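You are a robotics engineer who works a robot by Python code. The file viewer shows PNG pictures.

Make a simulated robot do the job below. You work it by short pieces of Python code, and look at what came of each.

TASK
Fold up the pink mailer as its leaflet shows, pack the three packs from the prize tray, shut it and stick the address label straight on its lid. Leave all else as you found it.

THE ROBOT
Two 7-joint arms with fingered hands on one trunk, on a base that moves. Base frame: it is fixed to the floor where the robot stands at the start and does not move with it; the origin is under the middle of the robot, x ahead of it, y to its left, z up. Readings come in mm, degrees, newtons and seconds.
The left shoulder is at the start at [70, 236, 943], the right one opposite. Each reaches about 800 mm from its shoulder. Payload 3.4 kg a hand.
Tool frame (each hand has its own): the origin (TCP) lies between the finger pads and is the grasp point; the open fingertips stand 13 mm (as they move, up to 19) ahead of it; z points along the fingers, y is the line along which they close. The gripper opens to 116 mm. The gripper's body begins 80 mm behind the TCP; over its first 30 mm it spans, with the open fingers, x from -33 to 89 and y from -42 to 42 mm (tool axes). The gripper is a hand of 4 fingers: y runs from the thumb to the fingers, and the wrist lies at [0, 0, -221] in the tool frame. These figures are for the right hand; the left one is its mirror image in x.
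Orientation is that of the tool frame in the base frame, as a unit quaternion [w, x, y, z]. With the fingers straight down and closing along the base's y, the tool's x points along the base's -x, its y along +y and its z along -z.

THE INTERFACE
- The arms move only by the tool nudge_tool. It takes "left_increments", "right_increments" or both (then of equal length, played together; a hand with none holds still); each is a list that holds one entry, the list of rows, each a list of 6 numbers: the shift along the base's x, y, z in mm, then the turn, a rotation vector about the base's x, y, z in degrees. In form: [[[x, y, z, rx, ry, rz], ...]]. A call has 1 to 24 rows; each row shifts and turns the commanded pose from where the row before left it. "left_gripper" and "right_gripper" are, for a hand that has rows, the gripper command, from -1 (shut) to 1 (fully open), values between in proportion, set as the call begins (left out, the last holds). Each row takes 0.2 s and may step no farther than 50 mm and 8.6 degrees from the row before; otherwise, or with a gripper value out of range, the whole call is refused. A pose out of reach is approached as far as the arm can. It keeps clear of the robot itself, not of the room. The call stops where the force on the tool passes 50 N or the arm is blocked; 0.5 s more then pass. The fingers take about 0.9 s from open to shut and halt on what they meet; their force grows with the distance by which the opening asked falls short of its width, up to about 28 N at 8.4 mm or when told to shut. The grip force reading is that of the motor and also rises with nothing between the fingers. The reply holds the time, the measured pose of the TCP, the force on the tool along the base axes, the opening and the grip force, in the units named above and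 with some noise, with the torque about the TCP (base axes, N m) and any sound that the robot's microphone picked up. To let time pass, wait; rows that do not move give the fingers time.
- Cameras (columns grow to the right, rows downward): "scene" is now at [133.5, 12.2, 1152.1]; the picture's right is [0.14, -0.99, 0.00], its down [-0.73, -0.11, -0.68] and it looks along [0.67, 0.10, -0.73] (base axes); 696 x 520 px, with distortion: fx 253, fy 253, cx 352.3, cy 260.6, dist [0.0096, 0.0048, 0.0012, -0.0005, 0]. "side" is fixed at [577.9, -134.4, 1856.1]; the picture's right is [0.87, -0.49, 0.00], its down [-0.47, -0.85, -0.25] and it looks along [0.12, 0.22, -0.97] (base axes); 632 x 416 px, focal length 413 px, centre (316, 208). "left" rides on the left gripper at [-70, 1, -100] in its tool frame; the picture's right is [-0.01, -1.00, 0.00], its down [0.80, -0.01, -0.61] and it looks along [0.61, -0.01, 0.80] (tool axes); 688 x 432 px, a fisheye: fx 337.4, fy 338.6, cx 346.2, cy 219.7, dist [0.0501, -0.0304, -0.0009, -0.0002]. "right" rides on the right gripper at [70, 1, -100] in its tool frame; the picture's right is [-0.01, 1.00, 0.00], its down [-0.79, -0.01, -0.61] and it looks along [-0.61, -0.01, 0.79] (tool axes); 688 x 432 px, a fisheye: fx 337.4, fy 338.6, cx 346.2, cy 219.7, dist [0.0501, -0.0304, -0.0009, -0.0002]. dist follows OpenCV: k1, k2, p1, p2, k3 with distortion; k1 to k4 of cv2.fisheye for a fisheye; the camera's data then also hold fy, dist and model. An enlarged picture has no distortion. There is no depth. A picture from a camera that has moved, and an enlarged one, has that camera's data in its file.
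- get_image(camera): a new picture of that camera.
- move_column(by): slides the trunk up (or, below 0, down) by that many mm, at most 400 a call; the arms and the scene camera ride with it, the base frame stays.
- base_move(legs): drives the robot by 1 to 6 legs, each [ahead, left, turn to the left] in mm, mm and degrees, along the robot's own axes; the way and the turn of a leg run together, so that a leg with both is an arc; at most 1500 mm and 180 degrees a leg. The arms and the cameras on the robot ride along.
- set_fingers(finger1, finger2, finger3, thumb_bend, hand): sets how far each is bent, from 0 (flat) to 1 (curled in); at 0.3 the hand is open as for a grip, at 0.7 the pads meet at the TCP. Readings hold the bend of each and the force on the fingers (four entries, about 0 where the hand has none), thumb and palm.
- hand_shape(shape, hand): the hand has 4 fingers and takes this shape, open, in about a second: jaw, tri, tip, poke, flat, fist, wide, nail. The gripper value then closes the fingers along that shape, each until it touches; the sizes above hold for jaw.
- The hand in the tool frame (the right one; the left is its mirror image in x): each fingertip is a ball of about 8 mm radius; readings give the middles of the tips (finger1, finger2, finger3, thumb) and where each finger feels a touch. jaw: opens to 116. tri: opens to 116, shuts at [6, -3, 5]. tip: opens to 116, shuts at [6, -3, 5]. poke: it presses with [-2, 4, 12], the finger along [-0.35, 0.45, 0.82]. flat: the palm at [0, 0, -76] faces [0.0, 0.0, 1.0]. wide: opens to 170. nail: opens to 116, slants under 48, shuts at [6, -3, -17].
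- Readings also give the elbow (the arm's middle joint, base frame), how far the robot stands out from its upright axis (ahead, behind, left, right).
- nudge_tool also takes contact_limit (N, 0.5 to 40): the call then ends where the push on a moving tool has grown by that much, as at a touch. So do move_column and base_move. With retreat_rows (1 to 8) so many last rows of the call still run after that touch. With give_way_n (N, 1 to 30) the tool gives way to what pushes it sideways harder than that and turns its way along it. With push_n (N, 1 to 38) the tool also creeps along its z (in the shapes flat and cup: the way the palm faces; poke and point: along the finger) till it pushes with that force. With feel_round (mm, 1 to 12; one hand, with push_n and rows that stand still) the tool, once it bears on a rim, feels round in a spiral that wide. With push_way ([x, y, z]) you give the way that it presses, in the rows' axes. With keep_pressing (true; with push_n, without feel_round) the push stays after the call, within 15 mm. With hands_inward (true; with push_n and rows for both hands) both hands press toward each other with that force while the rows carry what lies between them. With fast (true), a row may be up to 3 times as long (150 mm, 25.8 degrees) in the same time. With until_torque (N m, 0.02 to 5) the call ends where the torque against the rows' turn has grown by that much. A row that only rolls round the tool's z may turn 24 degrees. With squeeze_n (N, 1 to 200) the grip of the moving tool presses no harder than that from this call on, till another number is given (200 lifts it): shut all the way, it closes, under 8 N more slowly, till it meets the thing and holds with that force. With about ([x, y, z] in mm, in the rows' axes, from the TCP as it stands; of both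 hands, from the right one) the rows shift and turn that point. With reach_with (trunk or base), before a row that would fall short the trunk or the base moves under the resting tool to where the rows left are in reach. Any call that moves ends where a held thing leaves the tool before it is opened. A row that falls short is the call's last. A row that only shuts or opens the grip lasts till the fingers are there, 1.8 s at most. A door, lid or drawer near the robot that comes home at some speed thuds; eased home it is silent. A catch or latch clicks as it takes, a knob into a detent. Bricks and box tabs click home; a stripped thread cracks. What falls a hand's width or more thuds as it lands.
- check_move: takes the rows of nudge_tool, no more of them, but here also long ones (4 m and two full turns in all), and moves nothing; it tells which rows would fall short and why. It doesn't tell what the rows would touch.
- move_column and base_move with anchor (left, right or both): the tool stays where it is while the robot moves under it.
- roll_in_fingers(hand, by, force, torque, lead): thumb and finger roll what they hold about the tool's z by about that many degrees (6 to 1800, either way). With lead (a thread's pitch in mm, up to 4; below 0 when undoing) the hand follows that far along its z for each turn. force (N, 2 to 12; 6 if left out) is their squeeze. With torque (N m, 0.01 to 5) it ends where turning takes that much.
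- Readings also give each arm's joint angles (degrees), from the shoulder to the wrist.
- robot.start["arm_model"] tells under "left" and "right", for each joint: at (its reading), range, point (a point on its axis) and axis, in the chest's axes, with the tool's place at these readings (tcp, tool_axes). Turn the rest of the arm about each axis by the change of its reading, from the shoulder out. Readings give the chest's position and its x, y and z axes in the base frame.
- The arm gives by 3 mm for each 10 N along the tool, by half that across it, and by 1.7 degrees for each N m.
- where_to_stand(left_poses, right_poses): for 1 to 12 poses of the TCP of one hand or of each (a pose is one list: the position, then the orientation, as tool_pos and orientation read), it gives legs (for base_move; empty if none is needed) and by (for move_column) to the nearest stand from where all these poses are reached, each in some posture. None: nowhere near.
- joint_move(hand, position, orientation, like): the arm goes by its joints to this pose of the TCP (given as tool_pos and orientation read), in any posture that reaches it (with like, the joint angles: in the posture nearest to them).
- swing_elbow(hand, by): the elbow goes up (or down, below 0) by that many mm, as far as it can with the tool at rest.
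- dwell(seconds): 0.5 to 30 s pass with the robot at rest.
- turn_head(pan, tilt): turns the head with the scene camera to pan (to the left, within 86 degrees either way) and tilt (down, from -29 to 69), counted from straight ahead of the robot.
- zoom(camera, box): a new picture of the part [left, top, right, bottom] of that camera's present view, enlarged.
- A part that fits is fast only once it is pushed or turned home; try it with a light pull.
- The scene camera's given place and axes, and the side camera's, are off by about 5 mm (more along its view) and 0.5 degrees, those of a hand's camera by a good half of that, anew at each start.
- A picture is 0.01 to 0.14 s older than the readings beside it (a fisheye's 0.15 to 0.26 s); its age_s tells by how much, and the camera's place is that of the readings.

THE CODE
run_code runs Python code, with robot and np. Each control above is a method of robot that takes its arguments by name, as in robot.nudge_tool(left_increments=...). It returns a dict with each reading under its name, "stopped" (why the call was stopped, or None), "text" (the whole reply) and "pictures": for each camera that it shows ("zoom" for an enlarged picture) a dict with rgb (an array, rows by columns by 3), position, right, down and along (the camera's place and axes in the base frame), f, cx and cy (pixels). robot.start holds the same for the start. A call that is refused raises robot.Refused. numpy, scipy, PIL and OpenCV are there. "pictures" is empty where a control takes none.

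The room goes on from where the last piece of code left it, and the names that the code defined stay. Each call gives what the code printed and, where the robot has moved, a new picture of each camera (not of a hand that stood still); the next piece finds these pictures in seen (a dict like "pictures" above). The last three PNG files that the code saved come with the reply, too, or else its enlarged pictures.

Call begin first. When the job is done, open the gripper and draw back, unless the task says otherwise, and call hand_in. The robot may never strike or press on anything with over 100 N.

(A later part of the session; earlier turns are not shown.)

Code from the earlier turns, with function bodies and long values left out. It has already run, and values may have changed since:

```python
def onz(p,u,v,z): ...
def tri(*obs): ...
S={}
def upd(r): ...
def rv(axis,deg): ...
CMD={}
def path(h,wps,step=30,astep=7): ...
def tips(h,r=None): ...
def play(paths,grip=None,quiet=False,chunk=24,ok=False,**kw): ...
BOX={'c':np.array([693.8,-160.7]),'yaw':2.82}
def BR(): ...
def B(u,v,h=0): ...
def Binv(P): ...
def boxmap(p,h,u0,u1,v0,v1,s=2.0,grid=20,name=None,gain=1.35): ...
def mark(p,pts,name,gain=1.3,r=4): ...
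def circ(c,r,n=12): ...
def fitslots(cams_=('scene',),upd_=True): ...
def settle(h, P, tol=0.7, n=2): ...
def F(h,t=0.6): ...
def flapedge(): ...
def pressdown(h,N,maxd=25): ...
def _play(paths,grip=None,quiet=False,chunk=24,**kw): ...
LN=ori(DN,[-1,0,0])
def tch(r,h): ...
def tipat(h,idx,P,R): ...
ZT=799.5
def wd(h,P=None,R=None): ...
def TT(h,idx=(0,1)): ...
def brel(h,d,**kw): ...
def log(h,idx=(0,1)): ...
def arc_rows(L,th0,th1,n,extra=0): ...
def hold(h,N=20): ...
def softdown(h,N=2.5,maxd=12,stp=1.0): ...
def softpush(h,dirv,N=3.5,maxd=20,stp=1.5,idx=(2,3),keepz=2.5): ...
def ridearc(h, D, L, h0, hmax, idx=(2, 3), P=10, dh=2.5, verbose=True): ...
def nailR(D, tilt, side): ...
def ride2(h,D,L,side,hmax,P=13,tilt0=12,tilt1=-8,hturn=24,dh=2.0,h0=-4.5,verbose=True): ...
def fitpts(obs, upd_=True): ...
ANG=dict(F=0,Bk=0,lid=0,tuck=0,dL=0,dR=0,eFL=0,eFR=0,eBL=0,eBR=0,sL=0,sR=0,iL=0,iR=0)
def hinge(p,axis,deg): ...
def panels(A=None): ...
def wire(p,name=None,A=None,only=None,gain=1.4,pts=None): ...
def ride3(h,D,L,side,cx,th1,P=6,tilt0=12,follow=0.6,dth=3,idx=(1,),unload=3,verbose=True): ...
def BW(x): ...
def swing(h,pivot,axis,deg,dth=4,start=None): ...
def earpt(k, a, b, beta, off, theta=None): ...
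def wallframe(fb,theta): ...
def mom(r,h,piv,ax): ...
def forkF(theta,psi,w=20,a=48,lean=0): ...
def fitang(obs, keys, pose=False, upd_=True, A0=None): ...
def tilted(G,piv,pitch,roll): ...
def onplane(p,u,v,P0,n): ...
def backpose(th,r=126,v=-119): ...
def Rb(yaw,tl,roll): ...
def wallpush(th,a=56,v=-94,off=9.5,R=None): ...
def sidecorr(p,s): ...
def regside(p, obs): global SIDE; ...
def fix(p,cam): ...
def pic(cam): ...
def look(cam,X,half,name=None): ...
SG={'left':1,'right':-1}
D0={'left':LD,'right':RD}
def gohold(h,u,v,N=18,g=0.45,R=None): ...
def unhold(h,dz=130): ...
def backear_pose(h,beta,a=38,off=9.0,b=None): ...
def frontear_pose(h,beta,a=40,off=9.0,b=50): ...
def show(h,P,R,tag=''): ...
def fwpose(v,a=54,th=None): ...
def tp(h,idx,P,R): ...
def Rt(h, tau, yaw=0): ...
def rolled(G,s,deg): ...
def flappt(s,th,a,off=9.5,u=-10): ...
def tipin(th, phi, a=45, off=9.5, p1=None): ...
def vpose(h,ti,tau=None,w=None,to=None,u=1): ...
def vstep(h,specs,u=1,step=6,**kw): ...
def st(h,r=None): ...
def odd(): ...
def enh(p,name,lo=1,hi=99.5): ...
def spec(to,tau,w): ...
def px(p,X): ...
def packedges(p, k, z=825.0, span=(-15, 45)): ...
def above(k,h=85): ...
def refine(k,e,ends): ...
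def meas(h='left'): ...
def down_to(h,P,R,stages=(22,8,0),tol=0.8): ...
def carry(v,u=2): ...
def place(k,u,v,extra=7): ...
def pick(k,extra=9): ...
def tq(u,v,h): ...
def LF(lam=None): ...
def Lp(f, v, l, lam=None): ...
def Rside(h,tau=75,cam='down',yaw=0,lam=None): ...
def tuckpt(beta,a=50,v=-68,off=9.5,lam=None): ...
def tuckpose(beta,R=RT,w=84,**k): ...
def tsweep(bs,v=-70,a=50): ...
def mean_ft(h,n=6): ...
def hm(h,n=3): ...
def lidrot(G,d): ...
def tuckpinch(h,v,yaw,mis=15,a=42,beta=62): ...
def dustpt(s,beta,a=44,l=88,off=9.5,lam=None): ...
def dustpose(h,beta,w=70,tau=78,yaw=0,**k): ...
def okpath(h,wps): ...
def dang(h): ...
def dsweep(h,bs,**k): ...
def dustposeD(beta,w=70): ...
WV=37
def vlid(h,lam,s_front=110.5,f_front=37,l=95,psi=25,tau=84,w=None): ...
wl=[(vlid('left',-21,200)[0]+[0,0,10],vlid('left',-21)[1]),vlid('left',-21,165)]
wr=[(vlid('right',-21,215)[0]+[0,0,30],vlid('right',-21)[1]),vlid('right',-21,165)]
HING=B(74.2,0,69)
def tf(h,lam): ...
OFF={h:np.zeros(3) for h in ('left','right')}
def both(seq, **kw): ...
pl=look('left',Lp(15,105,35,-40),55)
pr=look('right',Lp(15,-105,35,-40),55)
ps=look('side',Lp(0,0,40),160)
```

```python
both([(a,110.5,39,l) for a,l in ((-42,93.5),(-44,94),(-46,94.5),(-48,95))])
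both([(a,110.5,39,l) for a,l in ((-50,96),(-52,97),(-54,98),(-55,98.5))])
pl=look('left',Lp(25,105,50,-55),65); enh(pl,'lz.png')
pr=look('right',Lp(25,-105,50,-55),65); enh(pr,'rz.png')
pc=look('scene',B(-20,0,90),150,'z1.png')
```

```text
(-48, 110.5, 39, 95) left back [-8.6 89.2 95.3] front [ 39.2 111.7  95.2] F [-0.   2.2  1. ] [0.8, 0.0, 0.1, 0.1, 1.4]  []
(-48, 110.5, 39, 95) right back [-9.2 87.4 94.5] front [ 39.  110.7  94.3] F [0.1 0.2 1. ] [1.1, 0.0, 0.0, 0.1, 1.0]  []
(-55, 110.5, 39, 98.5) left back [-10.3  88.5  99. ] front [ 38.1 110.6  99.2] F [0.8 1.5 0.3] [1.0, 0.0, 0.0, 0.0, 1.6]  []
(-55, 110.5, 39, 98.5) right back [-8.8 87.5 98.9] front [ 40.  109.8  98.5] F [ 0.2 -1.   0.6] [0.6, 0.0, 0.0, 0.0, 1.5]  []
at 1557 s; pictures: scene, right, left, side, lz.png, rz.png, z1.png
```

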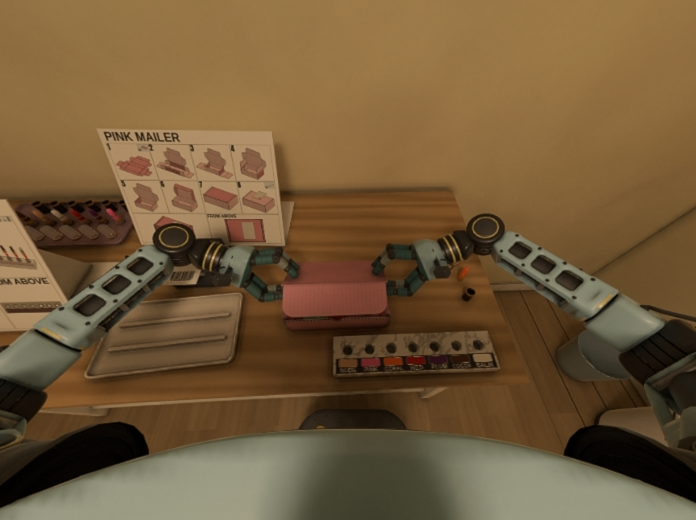

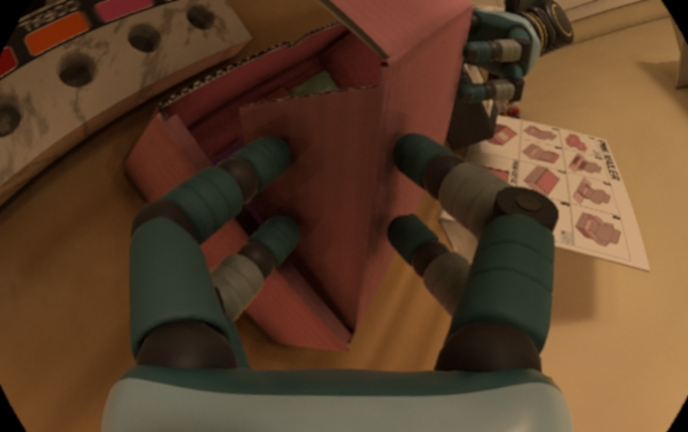

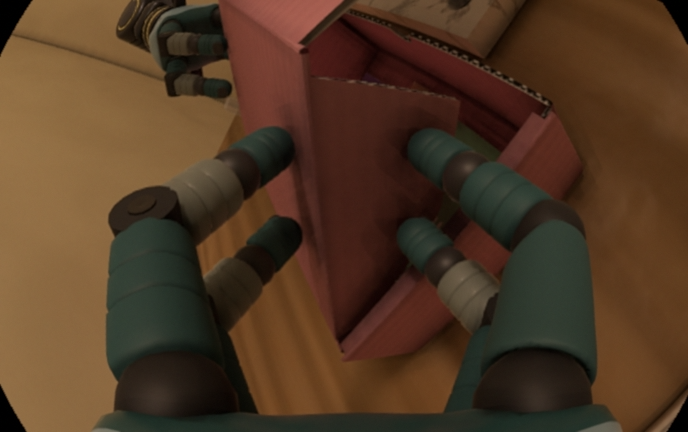

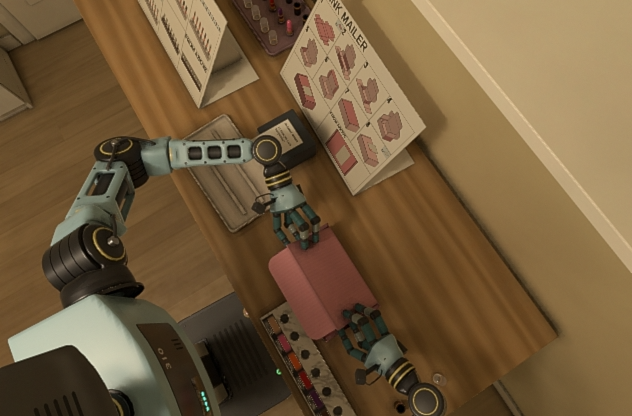

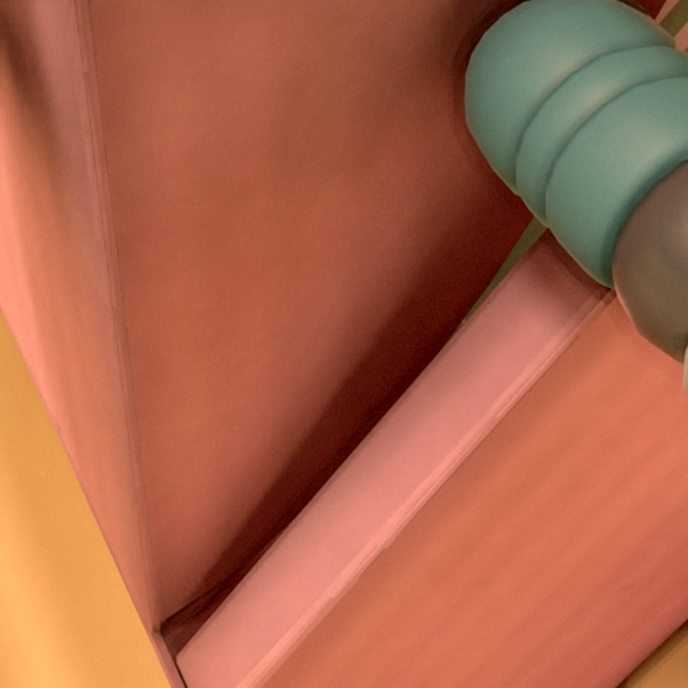

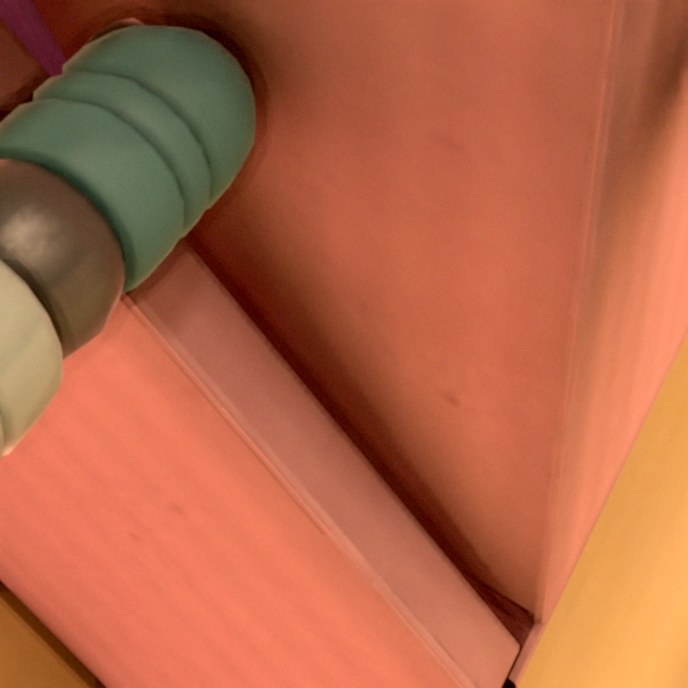

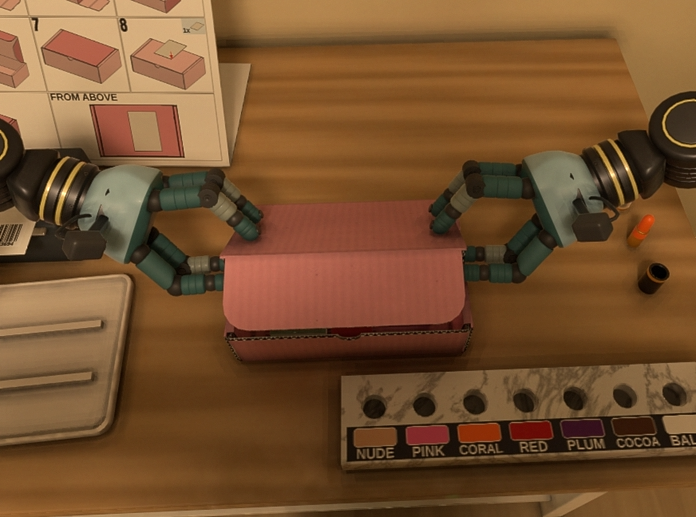

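```python
def vback(h,lam,psi,f=-9,s=88,l=98):
    R=Rside(h,84,'up',yaw=-psi*SG[h],lam=lam)
    return (Lp(f,SG[h]*s,l,lam)-R.apply([0,(WV/2+8),5]),R)
def both2(seq,**k):
    P={h:[(vback(h,a,b,**k)[0]+OFF[h],vback(h,a,b,**k)[1]) for a,b in seq] for h in ('left','right')}
    r=play(P,quiet=True,ok=True); upd(robot.dwell(seconds=0.5))
    for h in ('left','right'):
        OFF[h]=0.4*OFF[h]+0.6*(CMD[h][0]-meas(h))*[0.5,0.5,1]
        print(seq[-1],h,*tf(h,seq[-1][0]),'F',np.round(BR().inv().apply(S[h+'_ft_force']),1),S[h+'_finger forces'][:5],r['stopped'] or '',odd())
ok=[okpath(h,[vback(h,-55,55),vback(h,-75,55)]) for h in ('left','right')]
assert all(ok)
both2([(-55,p) for p in (29,33,37,41,45,50,55)])
both2([(a,55) for a in (-58,-61,-64)])
both2([(a,55) for a in (-67,-70,-73,-75)])
pc=look('scene',B(-20,0,90),150,'z1.png')
pl=pic('left'); wire(pl,'lw.png',A=dict(ANG,lid=74,dL=88,dR=88),only=['lid','tuck','F','base'])
```

```text
left every row is in reach
right every row is in reach
(-55, 55) left back [-8.3 87.4 96.8] front [ 21.5 131.1  96.9] F [ 1.2 -1.3  1.7] [1.7, 0.1, 0.0, 0.0, 0.0]  []
(-55, 55) right back [-12.3  85.6  96.5] front [ 18.4 130.2  97.2] F [ 0.7 -0.5  0. ] [0.0, 0.0, 0.0, 0.0, 0.0]  []
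(-64, 55) left back [-9.4 88.8 99.6] front [ 20.8 132.6 100. ] F [0.6 0.7 1. ] [1.7, 0.0, 0.1, 0.0, 0.0]  []
(-64, 55) right back [-9.3 86.3 97.7] front [ 21.3 131.   98.4] F [0.3 0.9 0.1] [0.5, 0.0, 0.0, 0.0, 0.0]  []
(-75, 55) left back [-9.2 88.8 99.1] front [ 20.9 132.7  99.3] F [ 0.8 -0.4  1.4] [1.7, 0.1, 0.0, 0.0, 0.0]  []
(-75, 55) right back [-10.1  87.6  98. ] front [ 20.7 132.2  98.6] F [ 0.5 -0.5  0.5] [0.1, 0.0, 0.1, 0.0, 0.0]  []
at 1563 s; pictures: scene, right, left, side, z1.png, lw.png
```

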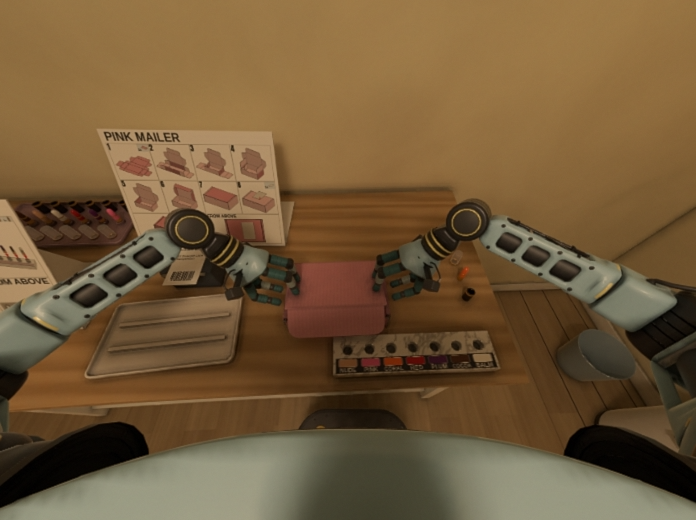

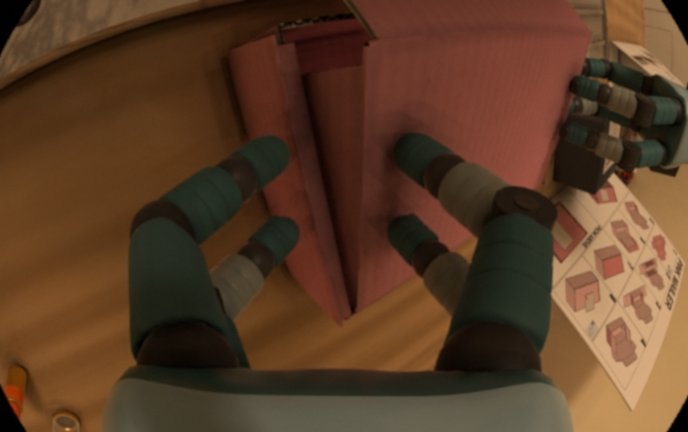

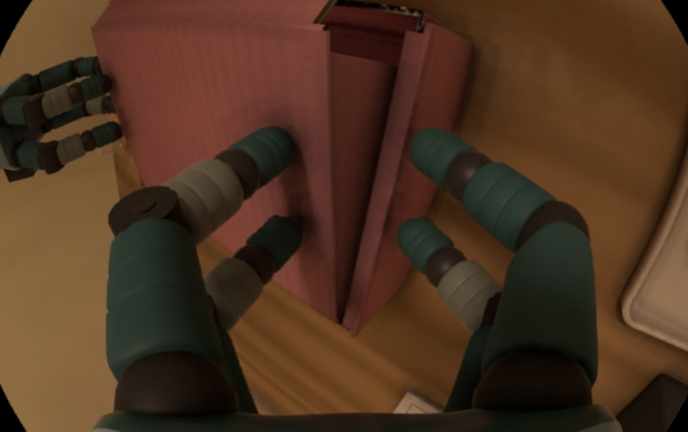

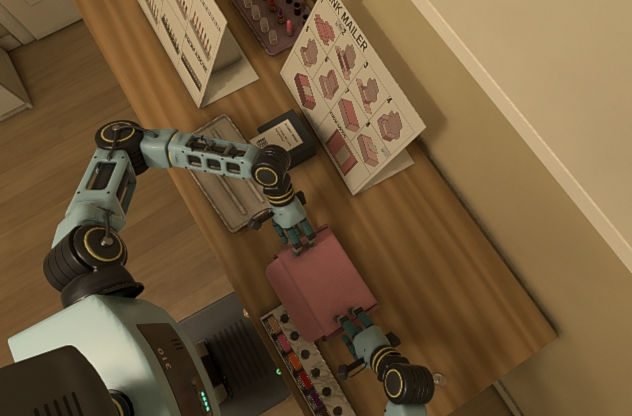

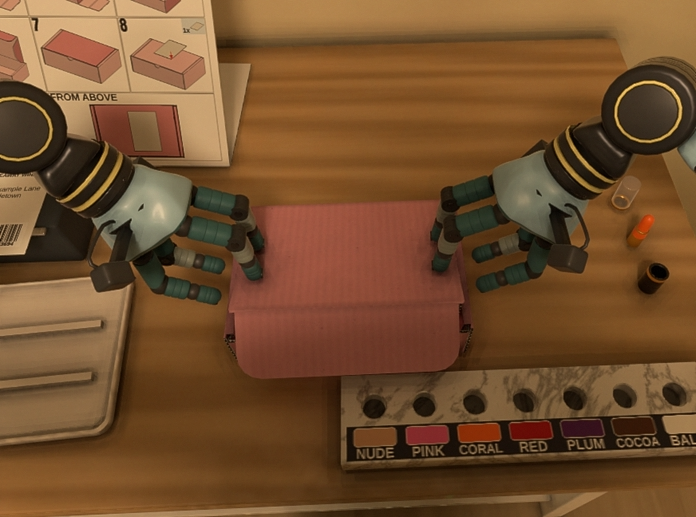

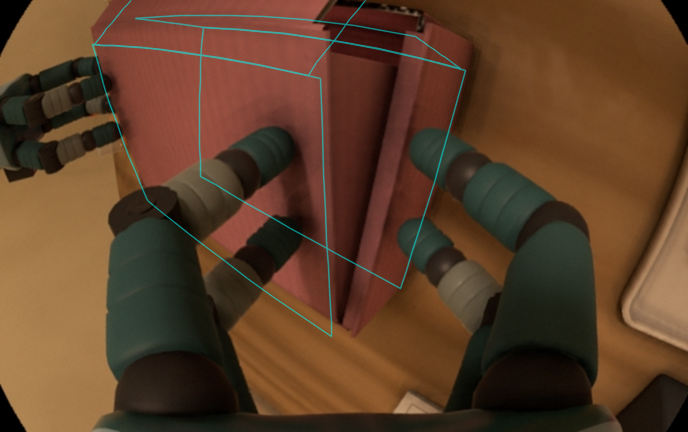

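```python
both2([(a,55) for a in (-72,-69,-66)])
both2([(a,55) for a in (-63,-60,-57)])
both2([(a,55) for a in (-54,-51,-48)])
P={h:path(h,[(CMD[h][0]-CMD[h][1].apply([0,0,1])*70+[0,0,20],CMD[h][1])],step=15) for h in ('left','right')}
n=max(len(p) for p in P.values()); P={h:p+[p[-1]]*(n-len(p)) for h,p in P.items()}
r=play(P,quiet=True); upd(robot.dwell(seconds=1))
pc=look('scene',B(-20,0,90),150,'z1.png')
pl=pic('left'); pr=pic('right')
ps=look('side',B(-10,0,70),160,'z2.png')
```

```text
(-66, 55) left back [-10.1  89.3  98.5] front [ 19.8 133.5  98.7] F [ 0.8 -0.2  0.9] [0.4, 0.1, 0.1, 0.0, 0.1]  []
(-66, 55) right back [-9.9 86.1 97.5] front [ 20.8 130.7  98.2] F [-0.4  0.   0.1] [0.1, 0.0, 0.0, 0.0, 0.0]  []
(-57, 55) left back [-7.5 88.5 99. ] front [ 22.2 132.8  99.3] F [-0.1 -1.   0.4] [0.1, 0.1, 0.0, 0.1, 0.0]  []
(-57, 55) right back [-9.3 86.8 98. ] front [ 21.4 131.4  98.6] F [ 0.1  0.4 -1.3] [0.1, 0.0, 0.0, 0.0, 0.1]  []
(-48, 55) left back [-8.3 89.7 96.7] front [ 21.7 133.9  96.9] F [-1.   0.1 -0.6] [0.0, 0.0, 0.0, 0.1, 0.1]  []
(-48, 55) right back [-10.9  86.2  97.6] front [ 19.8 130.8  98.3] F [0.1 0.3 0.4] [0.0, 0.0, 0.1, 0.0, 0.0]  []
at 1572 s; pictures: scene, right, left, side, z1.png, z2.png
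```

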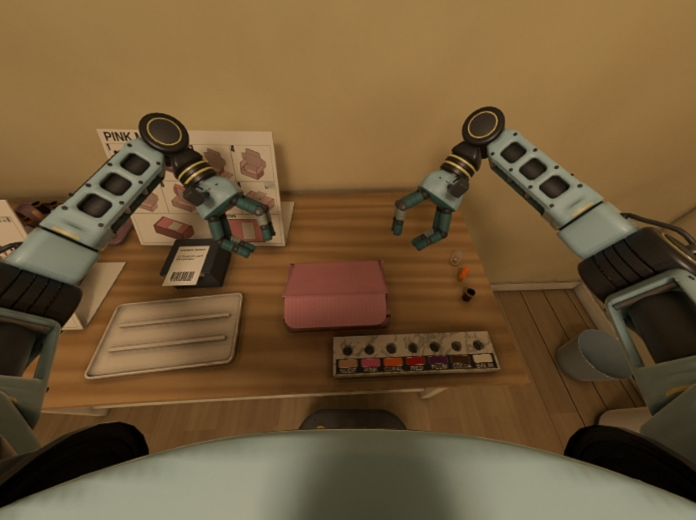

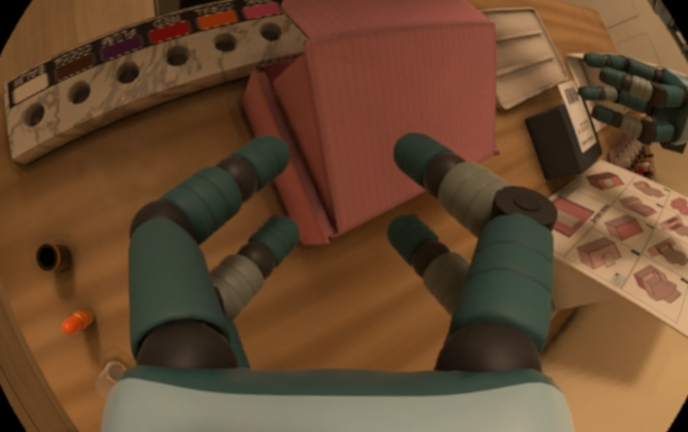

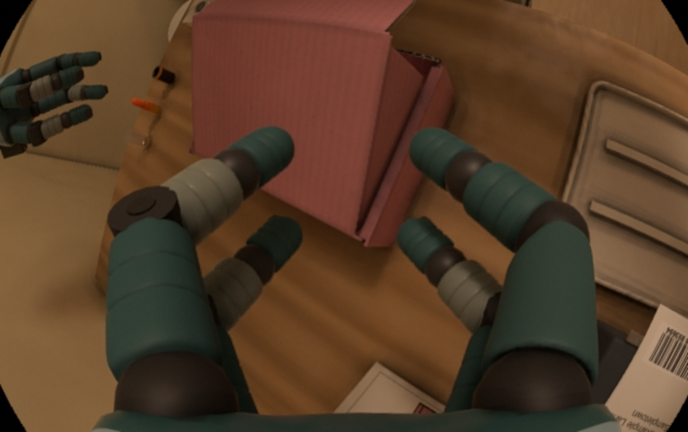

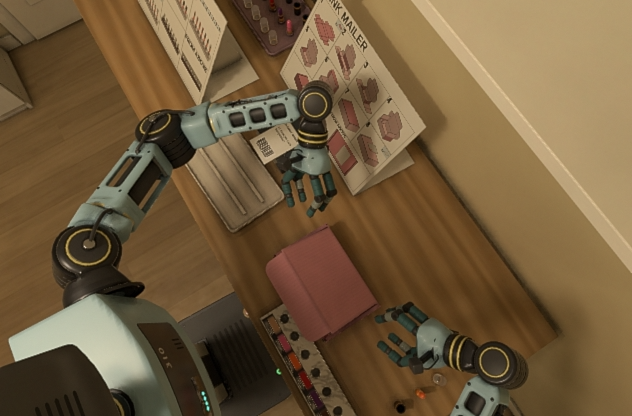

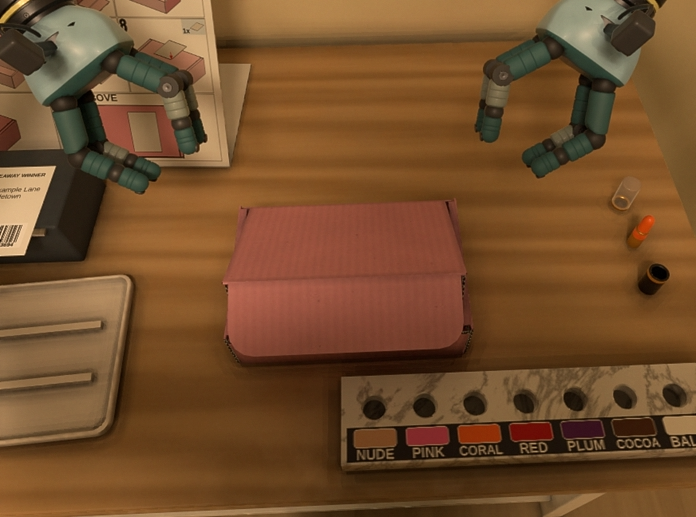

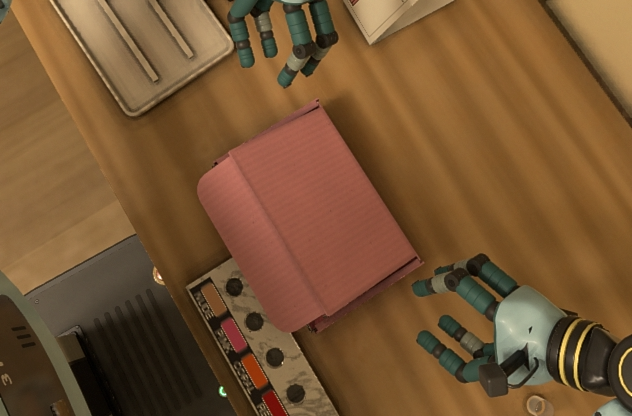

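```python
obs={'lidFL':((pc,223,281),(pl,390,37),(ps,229,150)),'lidFR':((pc,466,274),(pr,304,42),(ps,326,316)),
     'lidBL':((pc,249,208),(pl,359,229),(ps,320,106)),'lidBR':((pc,447,201),(pr,333,234),(ps,416,258)),
     'wBL':((pc,240,208),(pl,366,246),(ps,318,100)),'wBR':((pc,456,200),(pr,330,243),(ps,423,263)),
     'wFL':((pc,226,338),(pl,440,61)),'wFR':((pc,471,328),(pr,256,70))}
Q={}
for k,o in obs.items():
    t=tri(*o); Q[k]=t[0]; print(k,np.round(Binv(t[0]),1),t[1])
print('base FL',np.round(Binv(onz(pc,236,364,ZT)),1),'base FR',np.round(Binv(onz(pc,462,357,ZT)),1), 'rack',np.round(Binv(onz(pc,341,377,ZT+35)),1),np.round(Binv(onz(pc,470,371,ZT+35)),1))
```

```text
lidFL [-62.8 104.7 140.9] [0.3, 0.6, 0.6]
lidFR [ -65.5 -104.8  140.5] [0.4, 1.0, 1.4]
lidBL [ 58.3 105.5  71. ] [1.4, 4.1, 3.2]
lidBR [  59.3 -108.8   70.5] [1.5, 0.5, 1.6]
wBL [ 64.1 115.2  65.2] [2.2, 0.4, 2.5]
wBR [  62.5 -117.2   71.5] [2.2, 3.3, 2.0]
wFL [-87.1 114.6  73.8] [0.2, 0.2]
wFR [ -85.8 -114.4   69.8] [0.4, 0.4]
base FL [-85.9 120.7   0. ] base FR [ -89.2 -113.4    0. ] rack [-115.8   10.3   35. ] [-115.6 -114.1   35. ]
at 1572 s; pictures: none, as the robot has not moved
```

```python
BOX['c']=B(-13,-0.5,0)[:2]; BOX['yaw']=BOX['yaw']-0.3
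U=BR().apply([1,0,0]); V=BR().apply([0,1,0]); HING=B(74.2,0,69)
ANG.update(F=88.5,lid=59.2,dL=87,dR=87,tuck=58); LAM=-60
RBk=BR()*D0['right']
wr=[(B(90,-190,220),Rt('right',15)),(B(125,-40,170),RBk),(B(113,-18,110),RBk),(B(111,-18,50),RBk)]
RK=BR()*rv([0,1,0],-10)*LN
def kpose(beta,om,a=42,v=50,w=84):
    return (tuckpt(beta,a=a,v=v,lam=om-90)-RK.apply([0,w/2+8,5]),RK)
K0=kpose(46,30)
wl=[(B(0,190,240),BR()*D0['left']),(B(-30,120,240),BR()*rv([0,0,1],-50)*D0['left']),(K0[0]+[0,0,40],RK)]
show('right',*wr[-1]); show('left',*K0); show('left',*kpose(106,21))
if okpath('left',wl+[K0,kpose(80,30),kpose(106,30),kpose(106,21)]):
    r=play({'left':path('left',wl,step=22,astep=7)},grip={'left':84/58-1},quiet=True)
if okpath('right',wr):
    r=play({'right':path('right',wr[:3],step=22,astep=7)},grip={'right':1},quiet=True); upd(robot.dwell(seconds=0.5))
    down_to('right',*wr[3],stages=(0,))
pl=pic('left'); wire(pl,'lw.png',only=['lid','tuck','F','base','Bk'])
pr=pic('right'); wire(pr,'rw.png',only=['lid','tuck','F','base','Bk'])
```

```text
B [111. -18.  50.] z [ 0.  0. -1.] y [-0.  1.  0.] x [-1. -0. -0.] wd 535.0
 B [-45.6  50.  152.4] z [ 0.2  0.  -1. ] y [-1.  -0.  -0.2] x [ 0. -1.  0.] wd 295.0
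 B [-25.5  50.   93.4] z [ 0.2  0.  -1. ] y [-1.  -0.  -0.2] x [ 0. -1.  0.] wd 322.0
left every row is in reach
right every row is in reach
 stage 0 [-0.3 -2.6 -0.5] [0.1, -0.5, -0.9] [0.1, 0.1, 0.1, 0.0, 0.1, 0.0]
at 1584 s; pictures: scene, right, left, side, lw.png, rw.png
```

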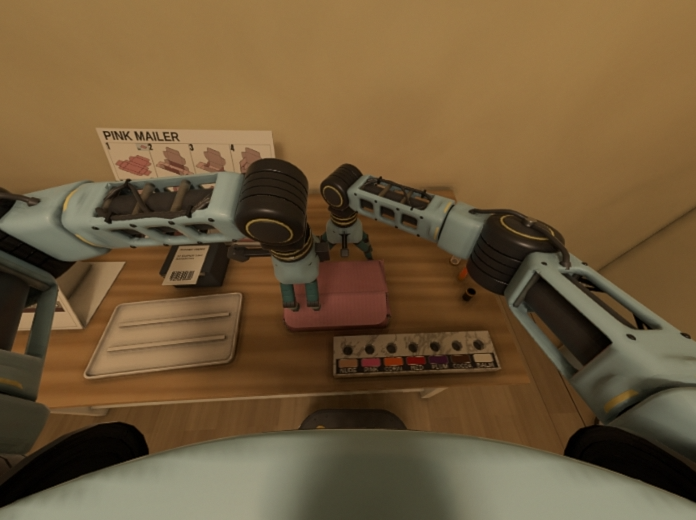

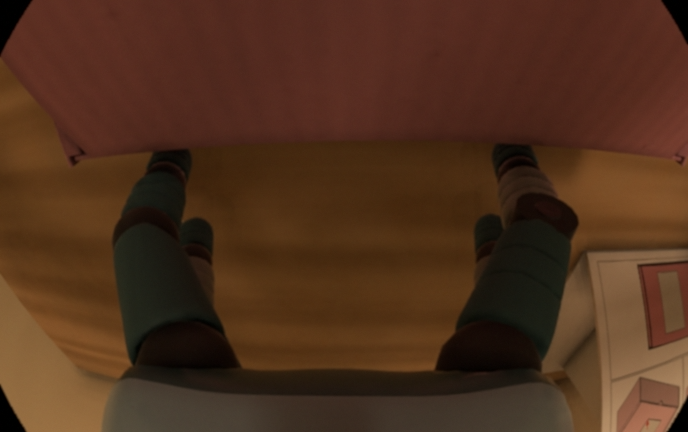

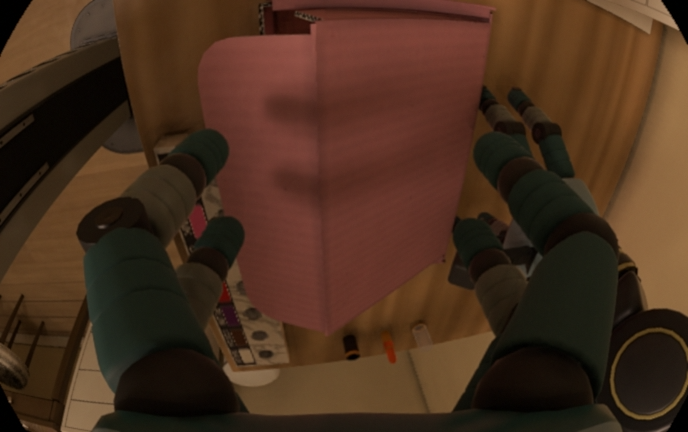

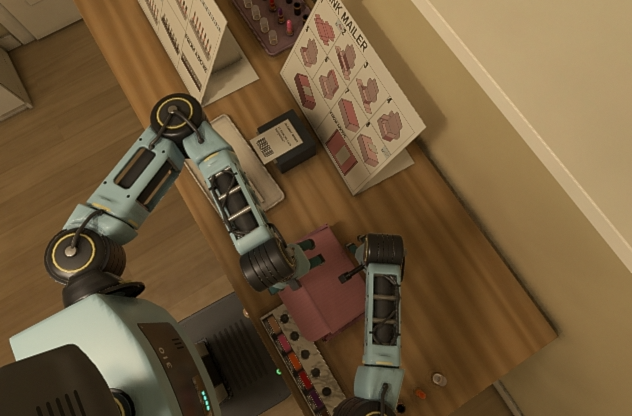

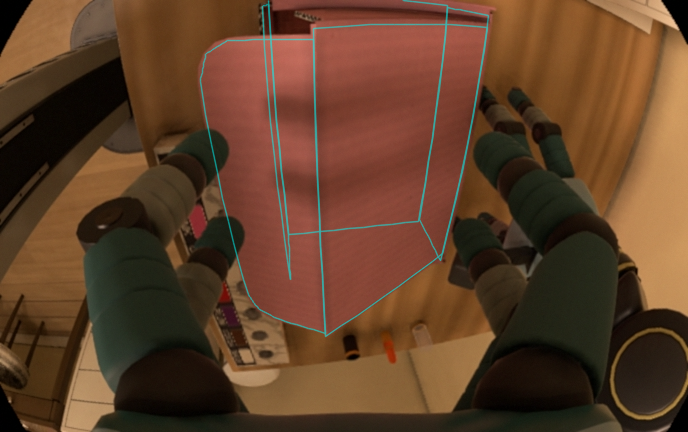

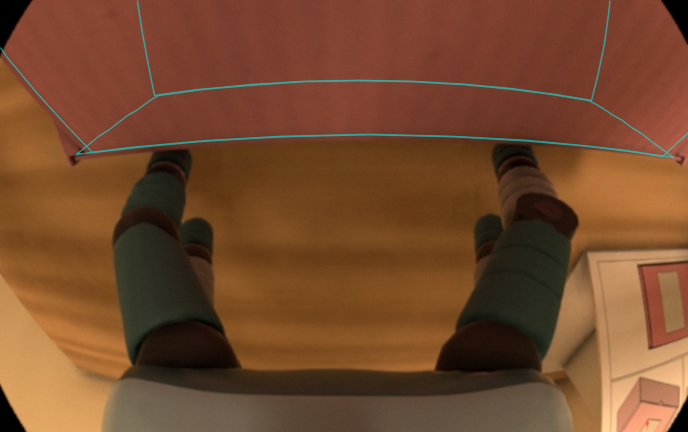

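```python
down_to('right',B(105,-18,50),RBk,stages=(0,))
def ksweep(seq,**k):
    off=(CMD['left'][0]-meas('left'))*[0.6,0.6,0.9]
    r=play({'left':path('left',[(kpose(b,o,**k)[0]+off,RK) for b,o in seq],step=5)},quiet=True,ok=True); upd(robot.dwell(seconds=0.5))
    T=np.mean(tips('left')[:2],0); q=Binv(T); want=Binv(tuckpt(seq[-1][0],a=k.get('a',42),v=50,lam=seq[-1][1]-90))
    print(seq[-1],'tip',np.round(q,1),'want',np.round(want,1),'FL',np.round(BR().inv().apply(S['left_ft_force']),1),S['left_finger forces'][:5],'R',S['right_finger forces'][:5],r['stopped'] or '',odd())
r=play({'left':path('left',[K0],step=10)},quiet=True)
ksweep([(52,30),(58,30),(64,30)]); ksweep([(70,30),(76,30),(82,30)]); ksweep([(88,30),(94,30)])
pl=pic('left'); wire(pl,'lw.png',A=dict(ANG,tuck=94),only=['lid','tuck','F','base','Bk'])
pc=look('scene',B(-60,-20,90),130); wire(pc,'z1w.png',A=dict(ANG,tuck=94),only=['lid','tuck','F'])
```

```text
stage 0 [-0.3  0.1  0.9] [-0.3, 0.0, 0.7] [0.1, 0.0, 0.0, 0.0, 0.0, 0.0]
(64, 30) tip [-92.6  49.6 125.4] want [-91.1  50.  125.6] FL [0.1 0.5 1.5] [0.6, 0.6, 0.0, 0.0, 0.1] R [0.0, 0.0, 0.0, 0.0, 0.0]  []
(82, 30) tip [-84.2  49.7 112.6] want [-84.3  50.  114. ] FL [-2.7  1.   1.2] [1.0, 1.3, 0.0, 0.0, 0.1] R [1.0, 0.0, 0.0, 0.1, 0.4]  []
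(94, 30) tip [-77.9  50.8 109.7] want [-77.9  50.  107.7] FL [-3.  -0.4  2. ] [1.4, 2.5, 0.0, 0.0, 0.1] R [1.9, 0.0, 0.0, 0.0, 0.7]  []
at 1592 s; pictures: scene, right, left, side, lw.png, z1w.png
```

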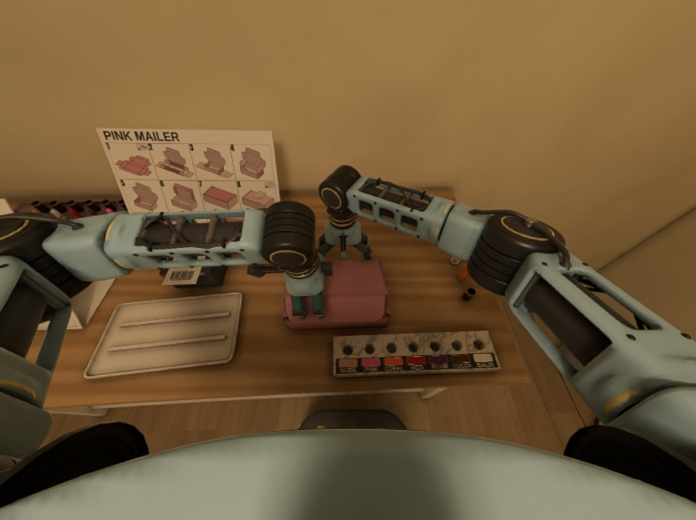

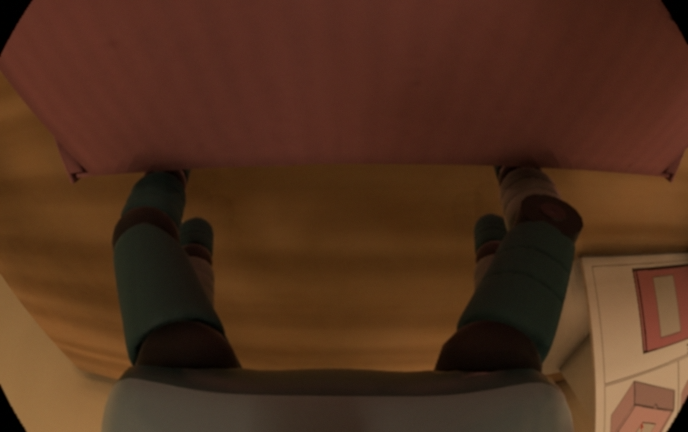

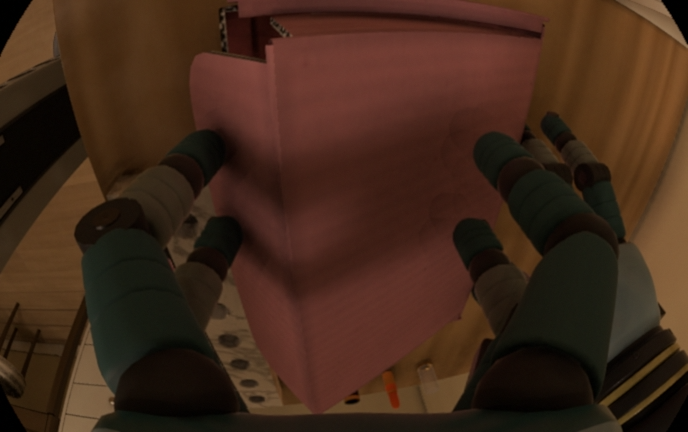

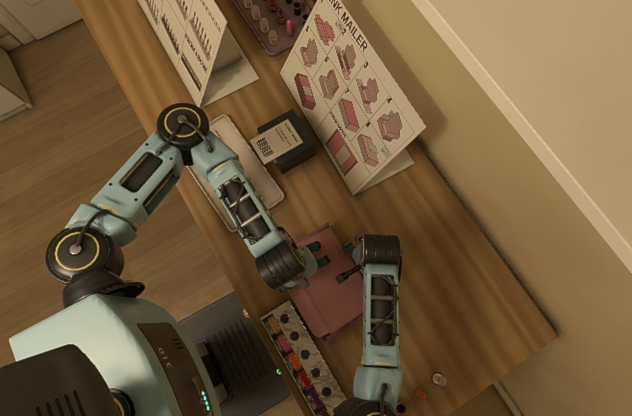

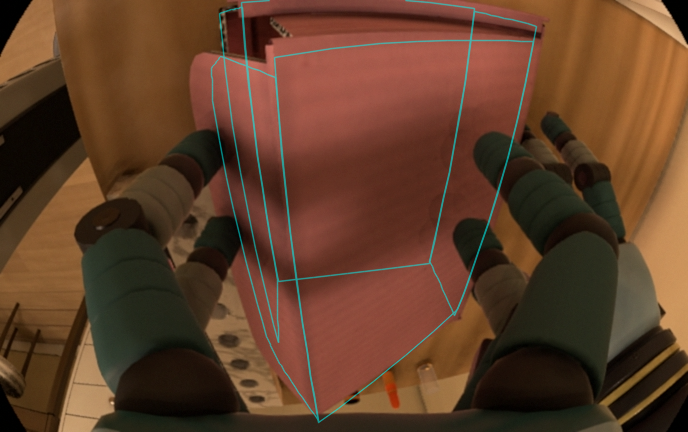

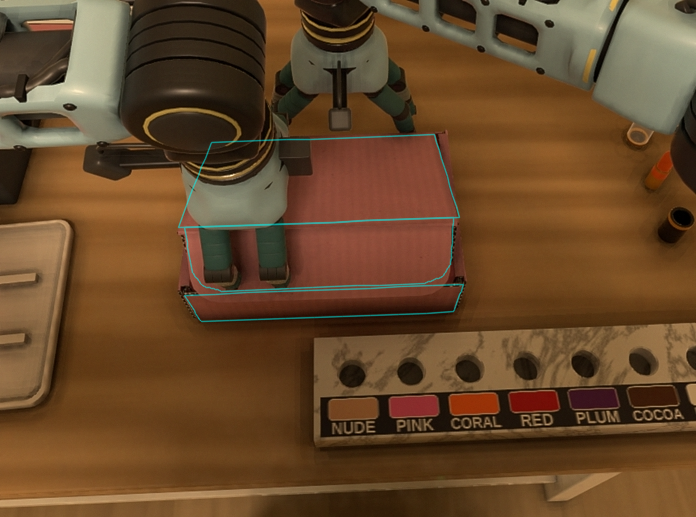

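```python
BOX['c']=B(2.5,1.5,0)[:2]; HING=B(74.2,0,69)
ksweep([(92,29.5),(97,29.5),(101,29.5)],a=38); ksweep([(104,29.5),(107,29.5)],a=38)
pl=pic('left'); wire(pl,'lw.png',A=dict(ANG,tuck=105,lid=60.5),only=['lid','tuck','F','base','Bk'])
pz=look('left',B(-65,100,85),45); enh(pz,'lz.png')
pc=look('scene',B(-65,-50,90),75); wire(pc,'z1w.png',A=dict(ANG,tuck=105,lid=60.5),only=['lid','tuck','F'])
```

```text
(101, 29.5) tip [-73.7  51.1 106.8] want [-72.6  50.  107.1] FL [-3.7  0.8  1.5] [2.1, 2.6, 0.0, 0.0, 0.0] R [3.1, 0.0, 0.0, 0.1, 0.6]  []
(107, 29.5) tip [-69.4  49.1 107.6] want [-69.1  50.  105.1] FL [-4.6  2.   1.7] [2.0, 2.8, 0.1, 0.0, 0.1] R [3.2, 0.1, 0.1, 0.0, 1.0]  []
at 1595 s; pictures: scene, left, side, lw.png, lz.png, z1w.png
```

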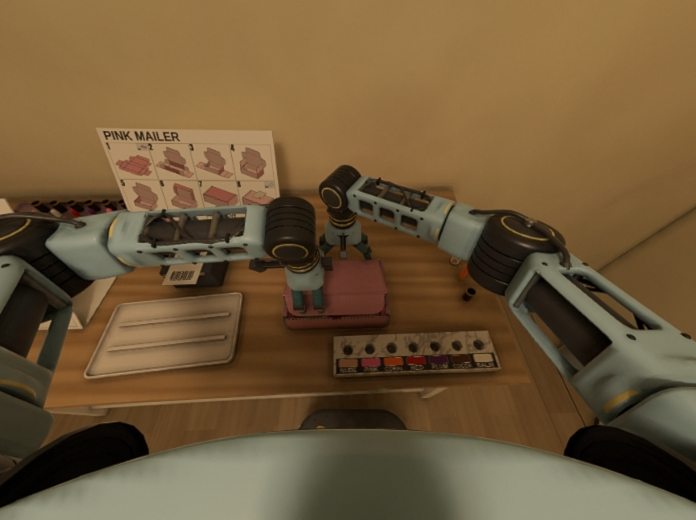

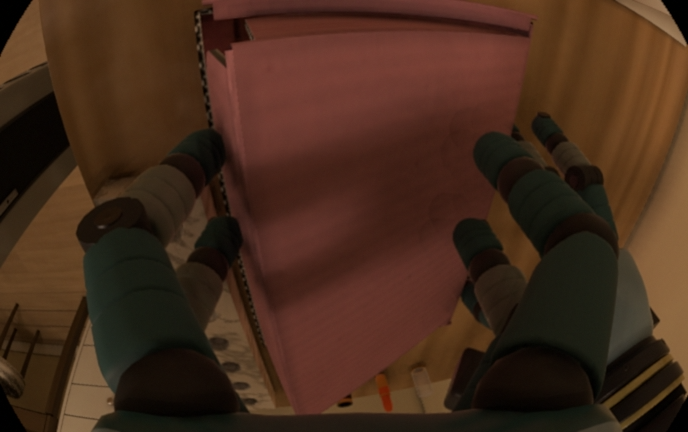

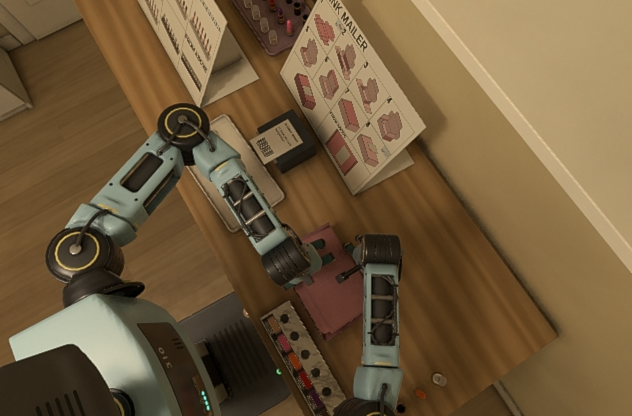

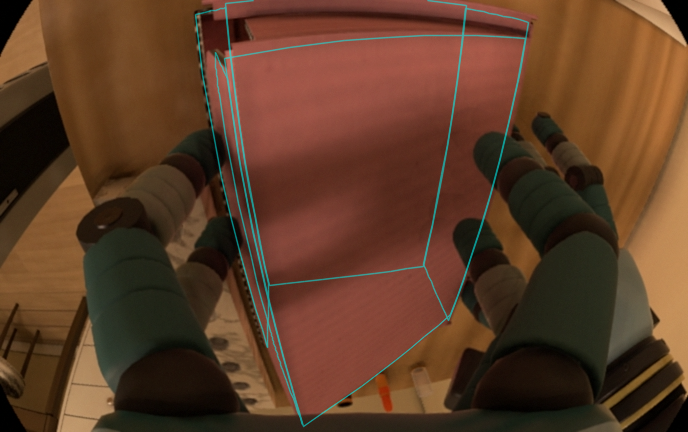

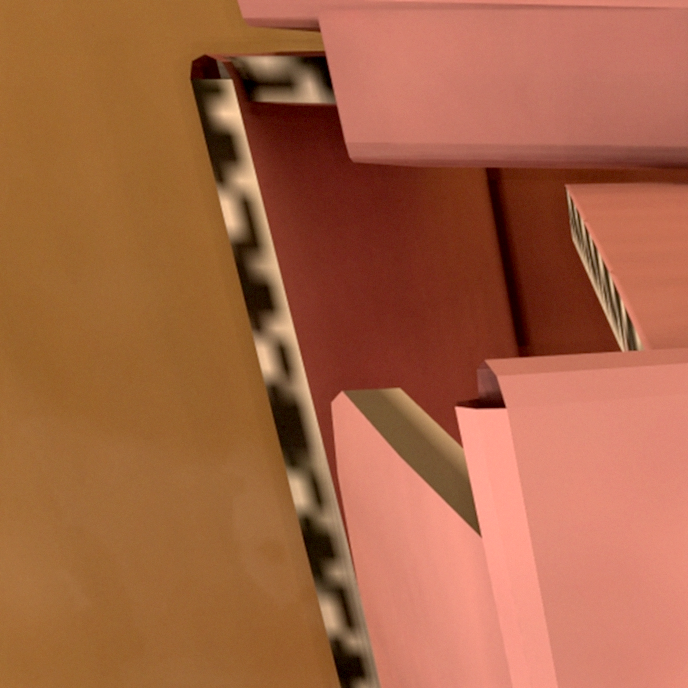

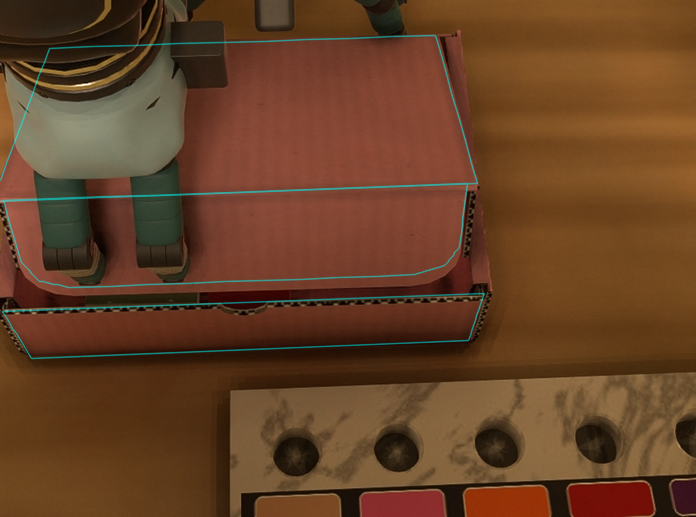

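```python
ksweep([(110,29),(110,27.5),(110,26),(110,24.5)],a=38)
pz=look('left',B(-65,100,75),45); enh(pz,'lz.png')
pc=look('scene',B(-65,-30,80),100,'z1.png')
```

```text
(110, 24.5) tip [-70.2  50.1  91.7] want [-69.7  50.   91.8] FL [-4.3  0.2  3.1] [1.7, 2.8, 0.0, 0.0, 0.0] R [3.3, 0.1, 0.1, 0.1, 1.0]  []
at 1597 s; pictures: scene, left, side, lz.png, z1.png
```

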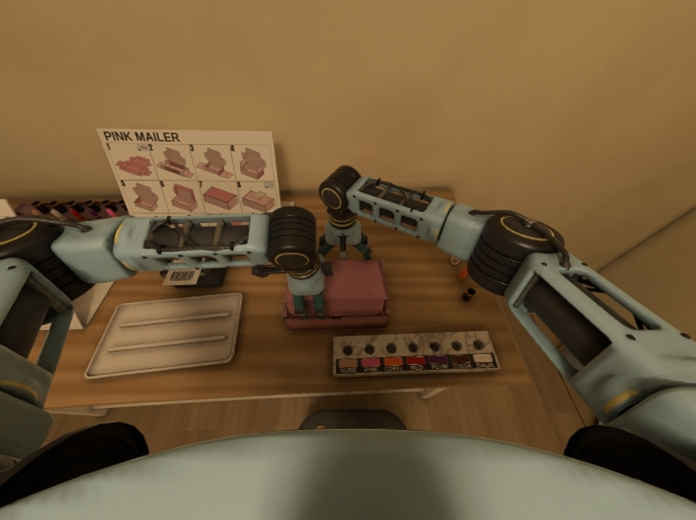

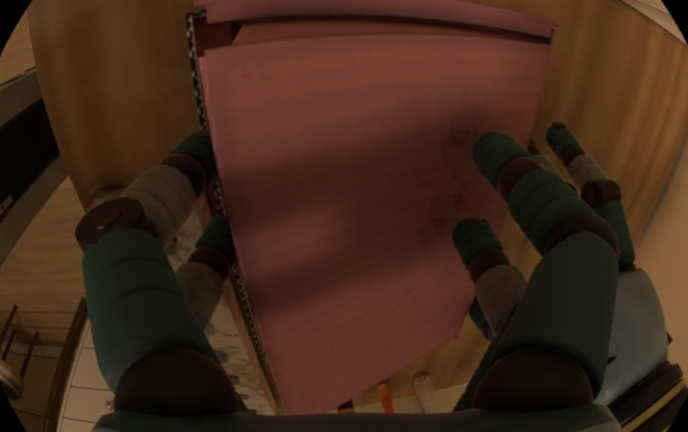

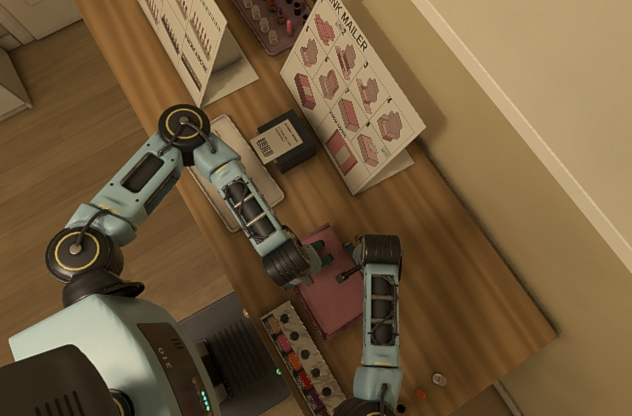

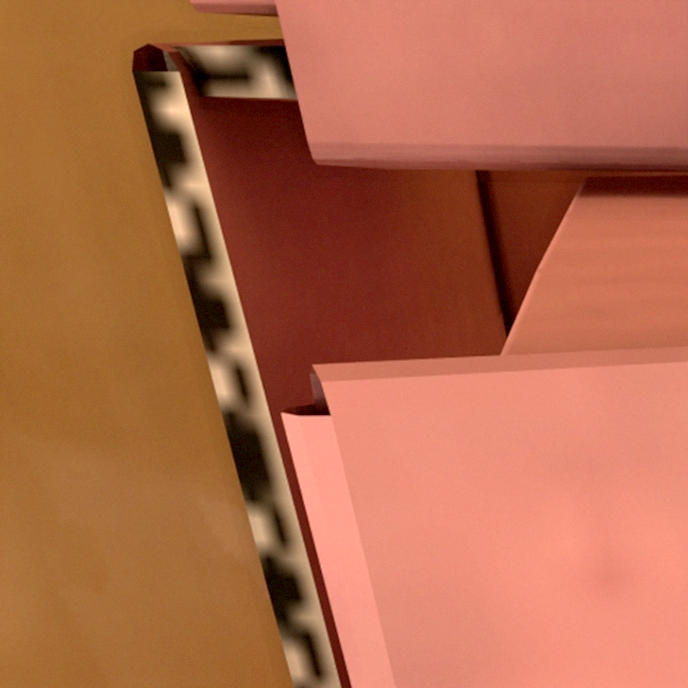

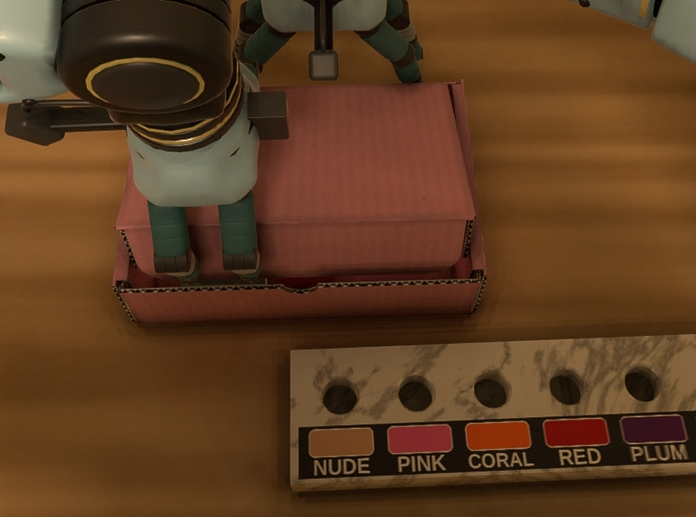

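```python
ksweep([(109,23),(108,21.5),(107,20.2)],a=38)
pc=look('scene',B(-65,-30,80),100,'z1.png')
P,R=CMD['left']
for d in (3,6,10,16):
    r=play({'left':[(P-U*d+[0,0,0.15*d],R)]*2},quiet=True,ok=True); print(d,np.round(BR().inv().apply(S['left_ft_force']),1),S['left_finger forces'][:5],S['right_finger forces'][:5],odd())
upd(robot.dwell(seconds=0.5))
pc=look('scene',B(-65,-30,80),100,'z2.png')
pz=look('left',B(-65,100,75),45); enh(pz,'lz.png')
```

```text
(107, 20.2) tip [-72.9  48.5  79.9] want [-73.   50.   81.5] FL [-1.6  1.7  1.2] [0.9, 1.9, 0.0, 0.1, 0.0] R [3.1, 0.0, 0.0, 0.0, 0.3]  []
3 [-2.2 -0.8  0.7] [0.9, 1.6, 0.1, 0.0, 0.1] [2.7, 0.0, 0.1, 0.1, 0.4] []
6 [-0.7 -0.4  0. ] [0.0, 0.6, 0.0, 0.1, 0.0] [1.5, 0.1, 0.1, 0.0, 0.1] []
10 [ 0.1 -0.1 -1.6] [0.0, 0.0, 0.1, 0.0, 0.0] [0.7, 0.0, 0.1, 0.0, 0.1] []
16 [ 0.3 -0.2 -0.4] [0.0, 0.1, 0.2, 0.0, 0.0] [0.7, 0.0, 0.0, 0.1, 0.0] []
at 1602 s; pictures: scene, left, side, z1.png, z2.png, lz.png
```

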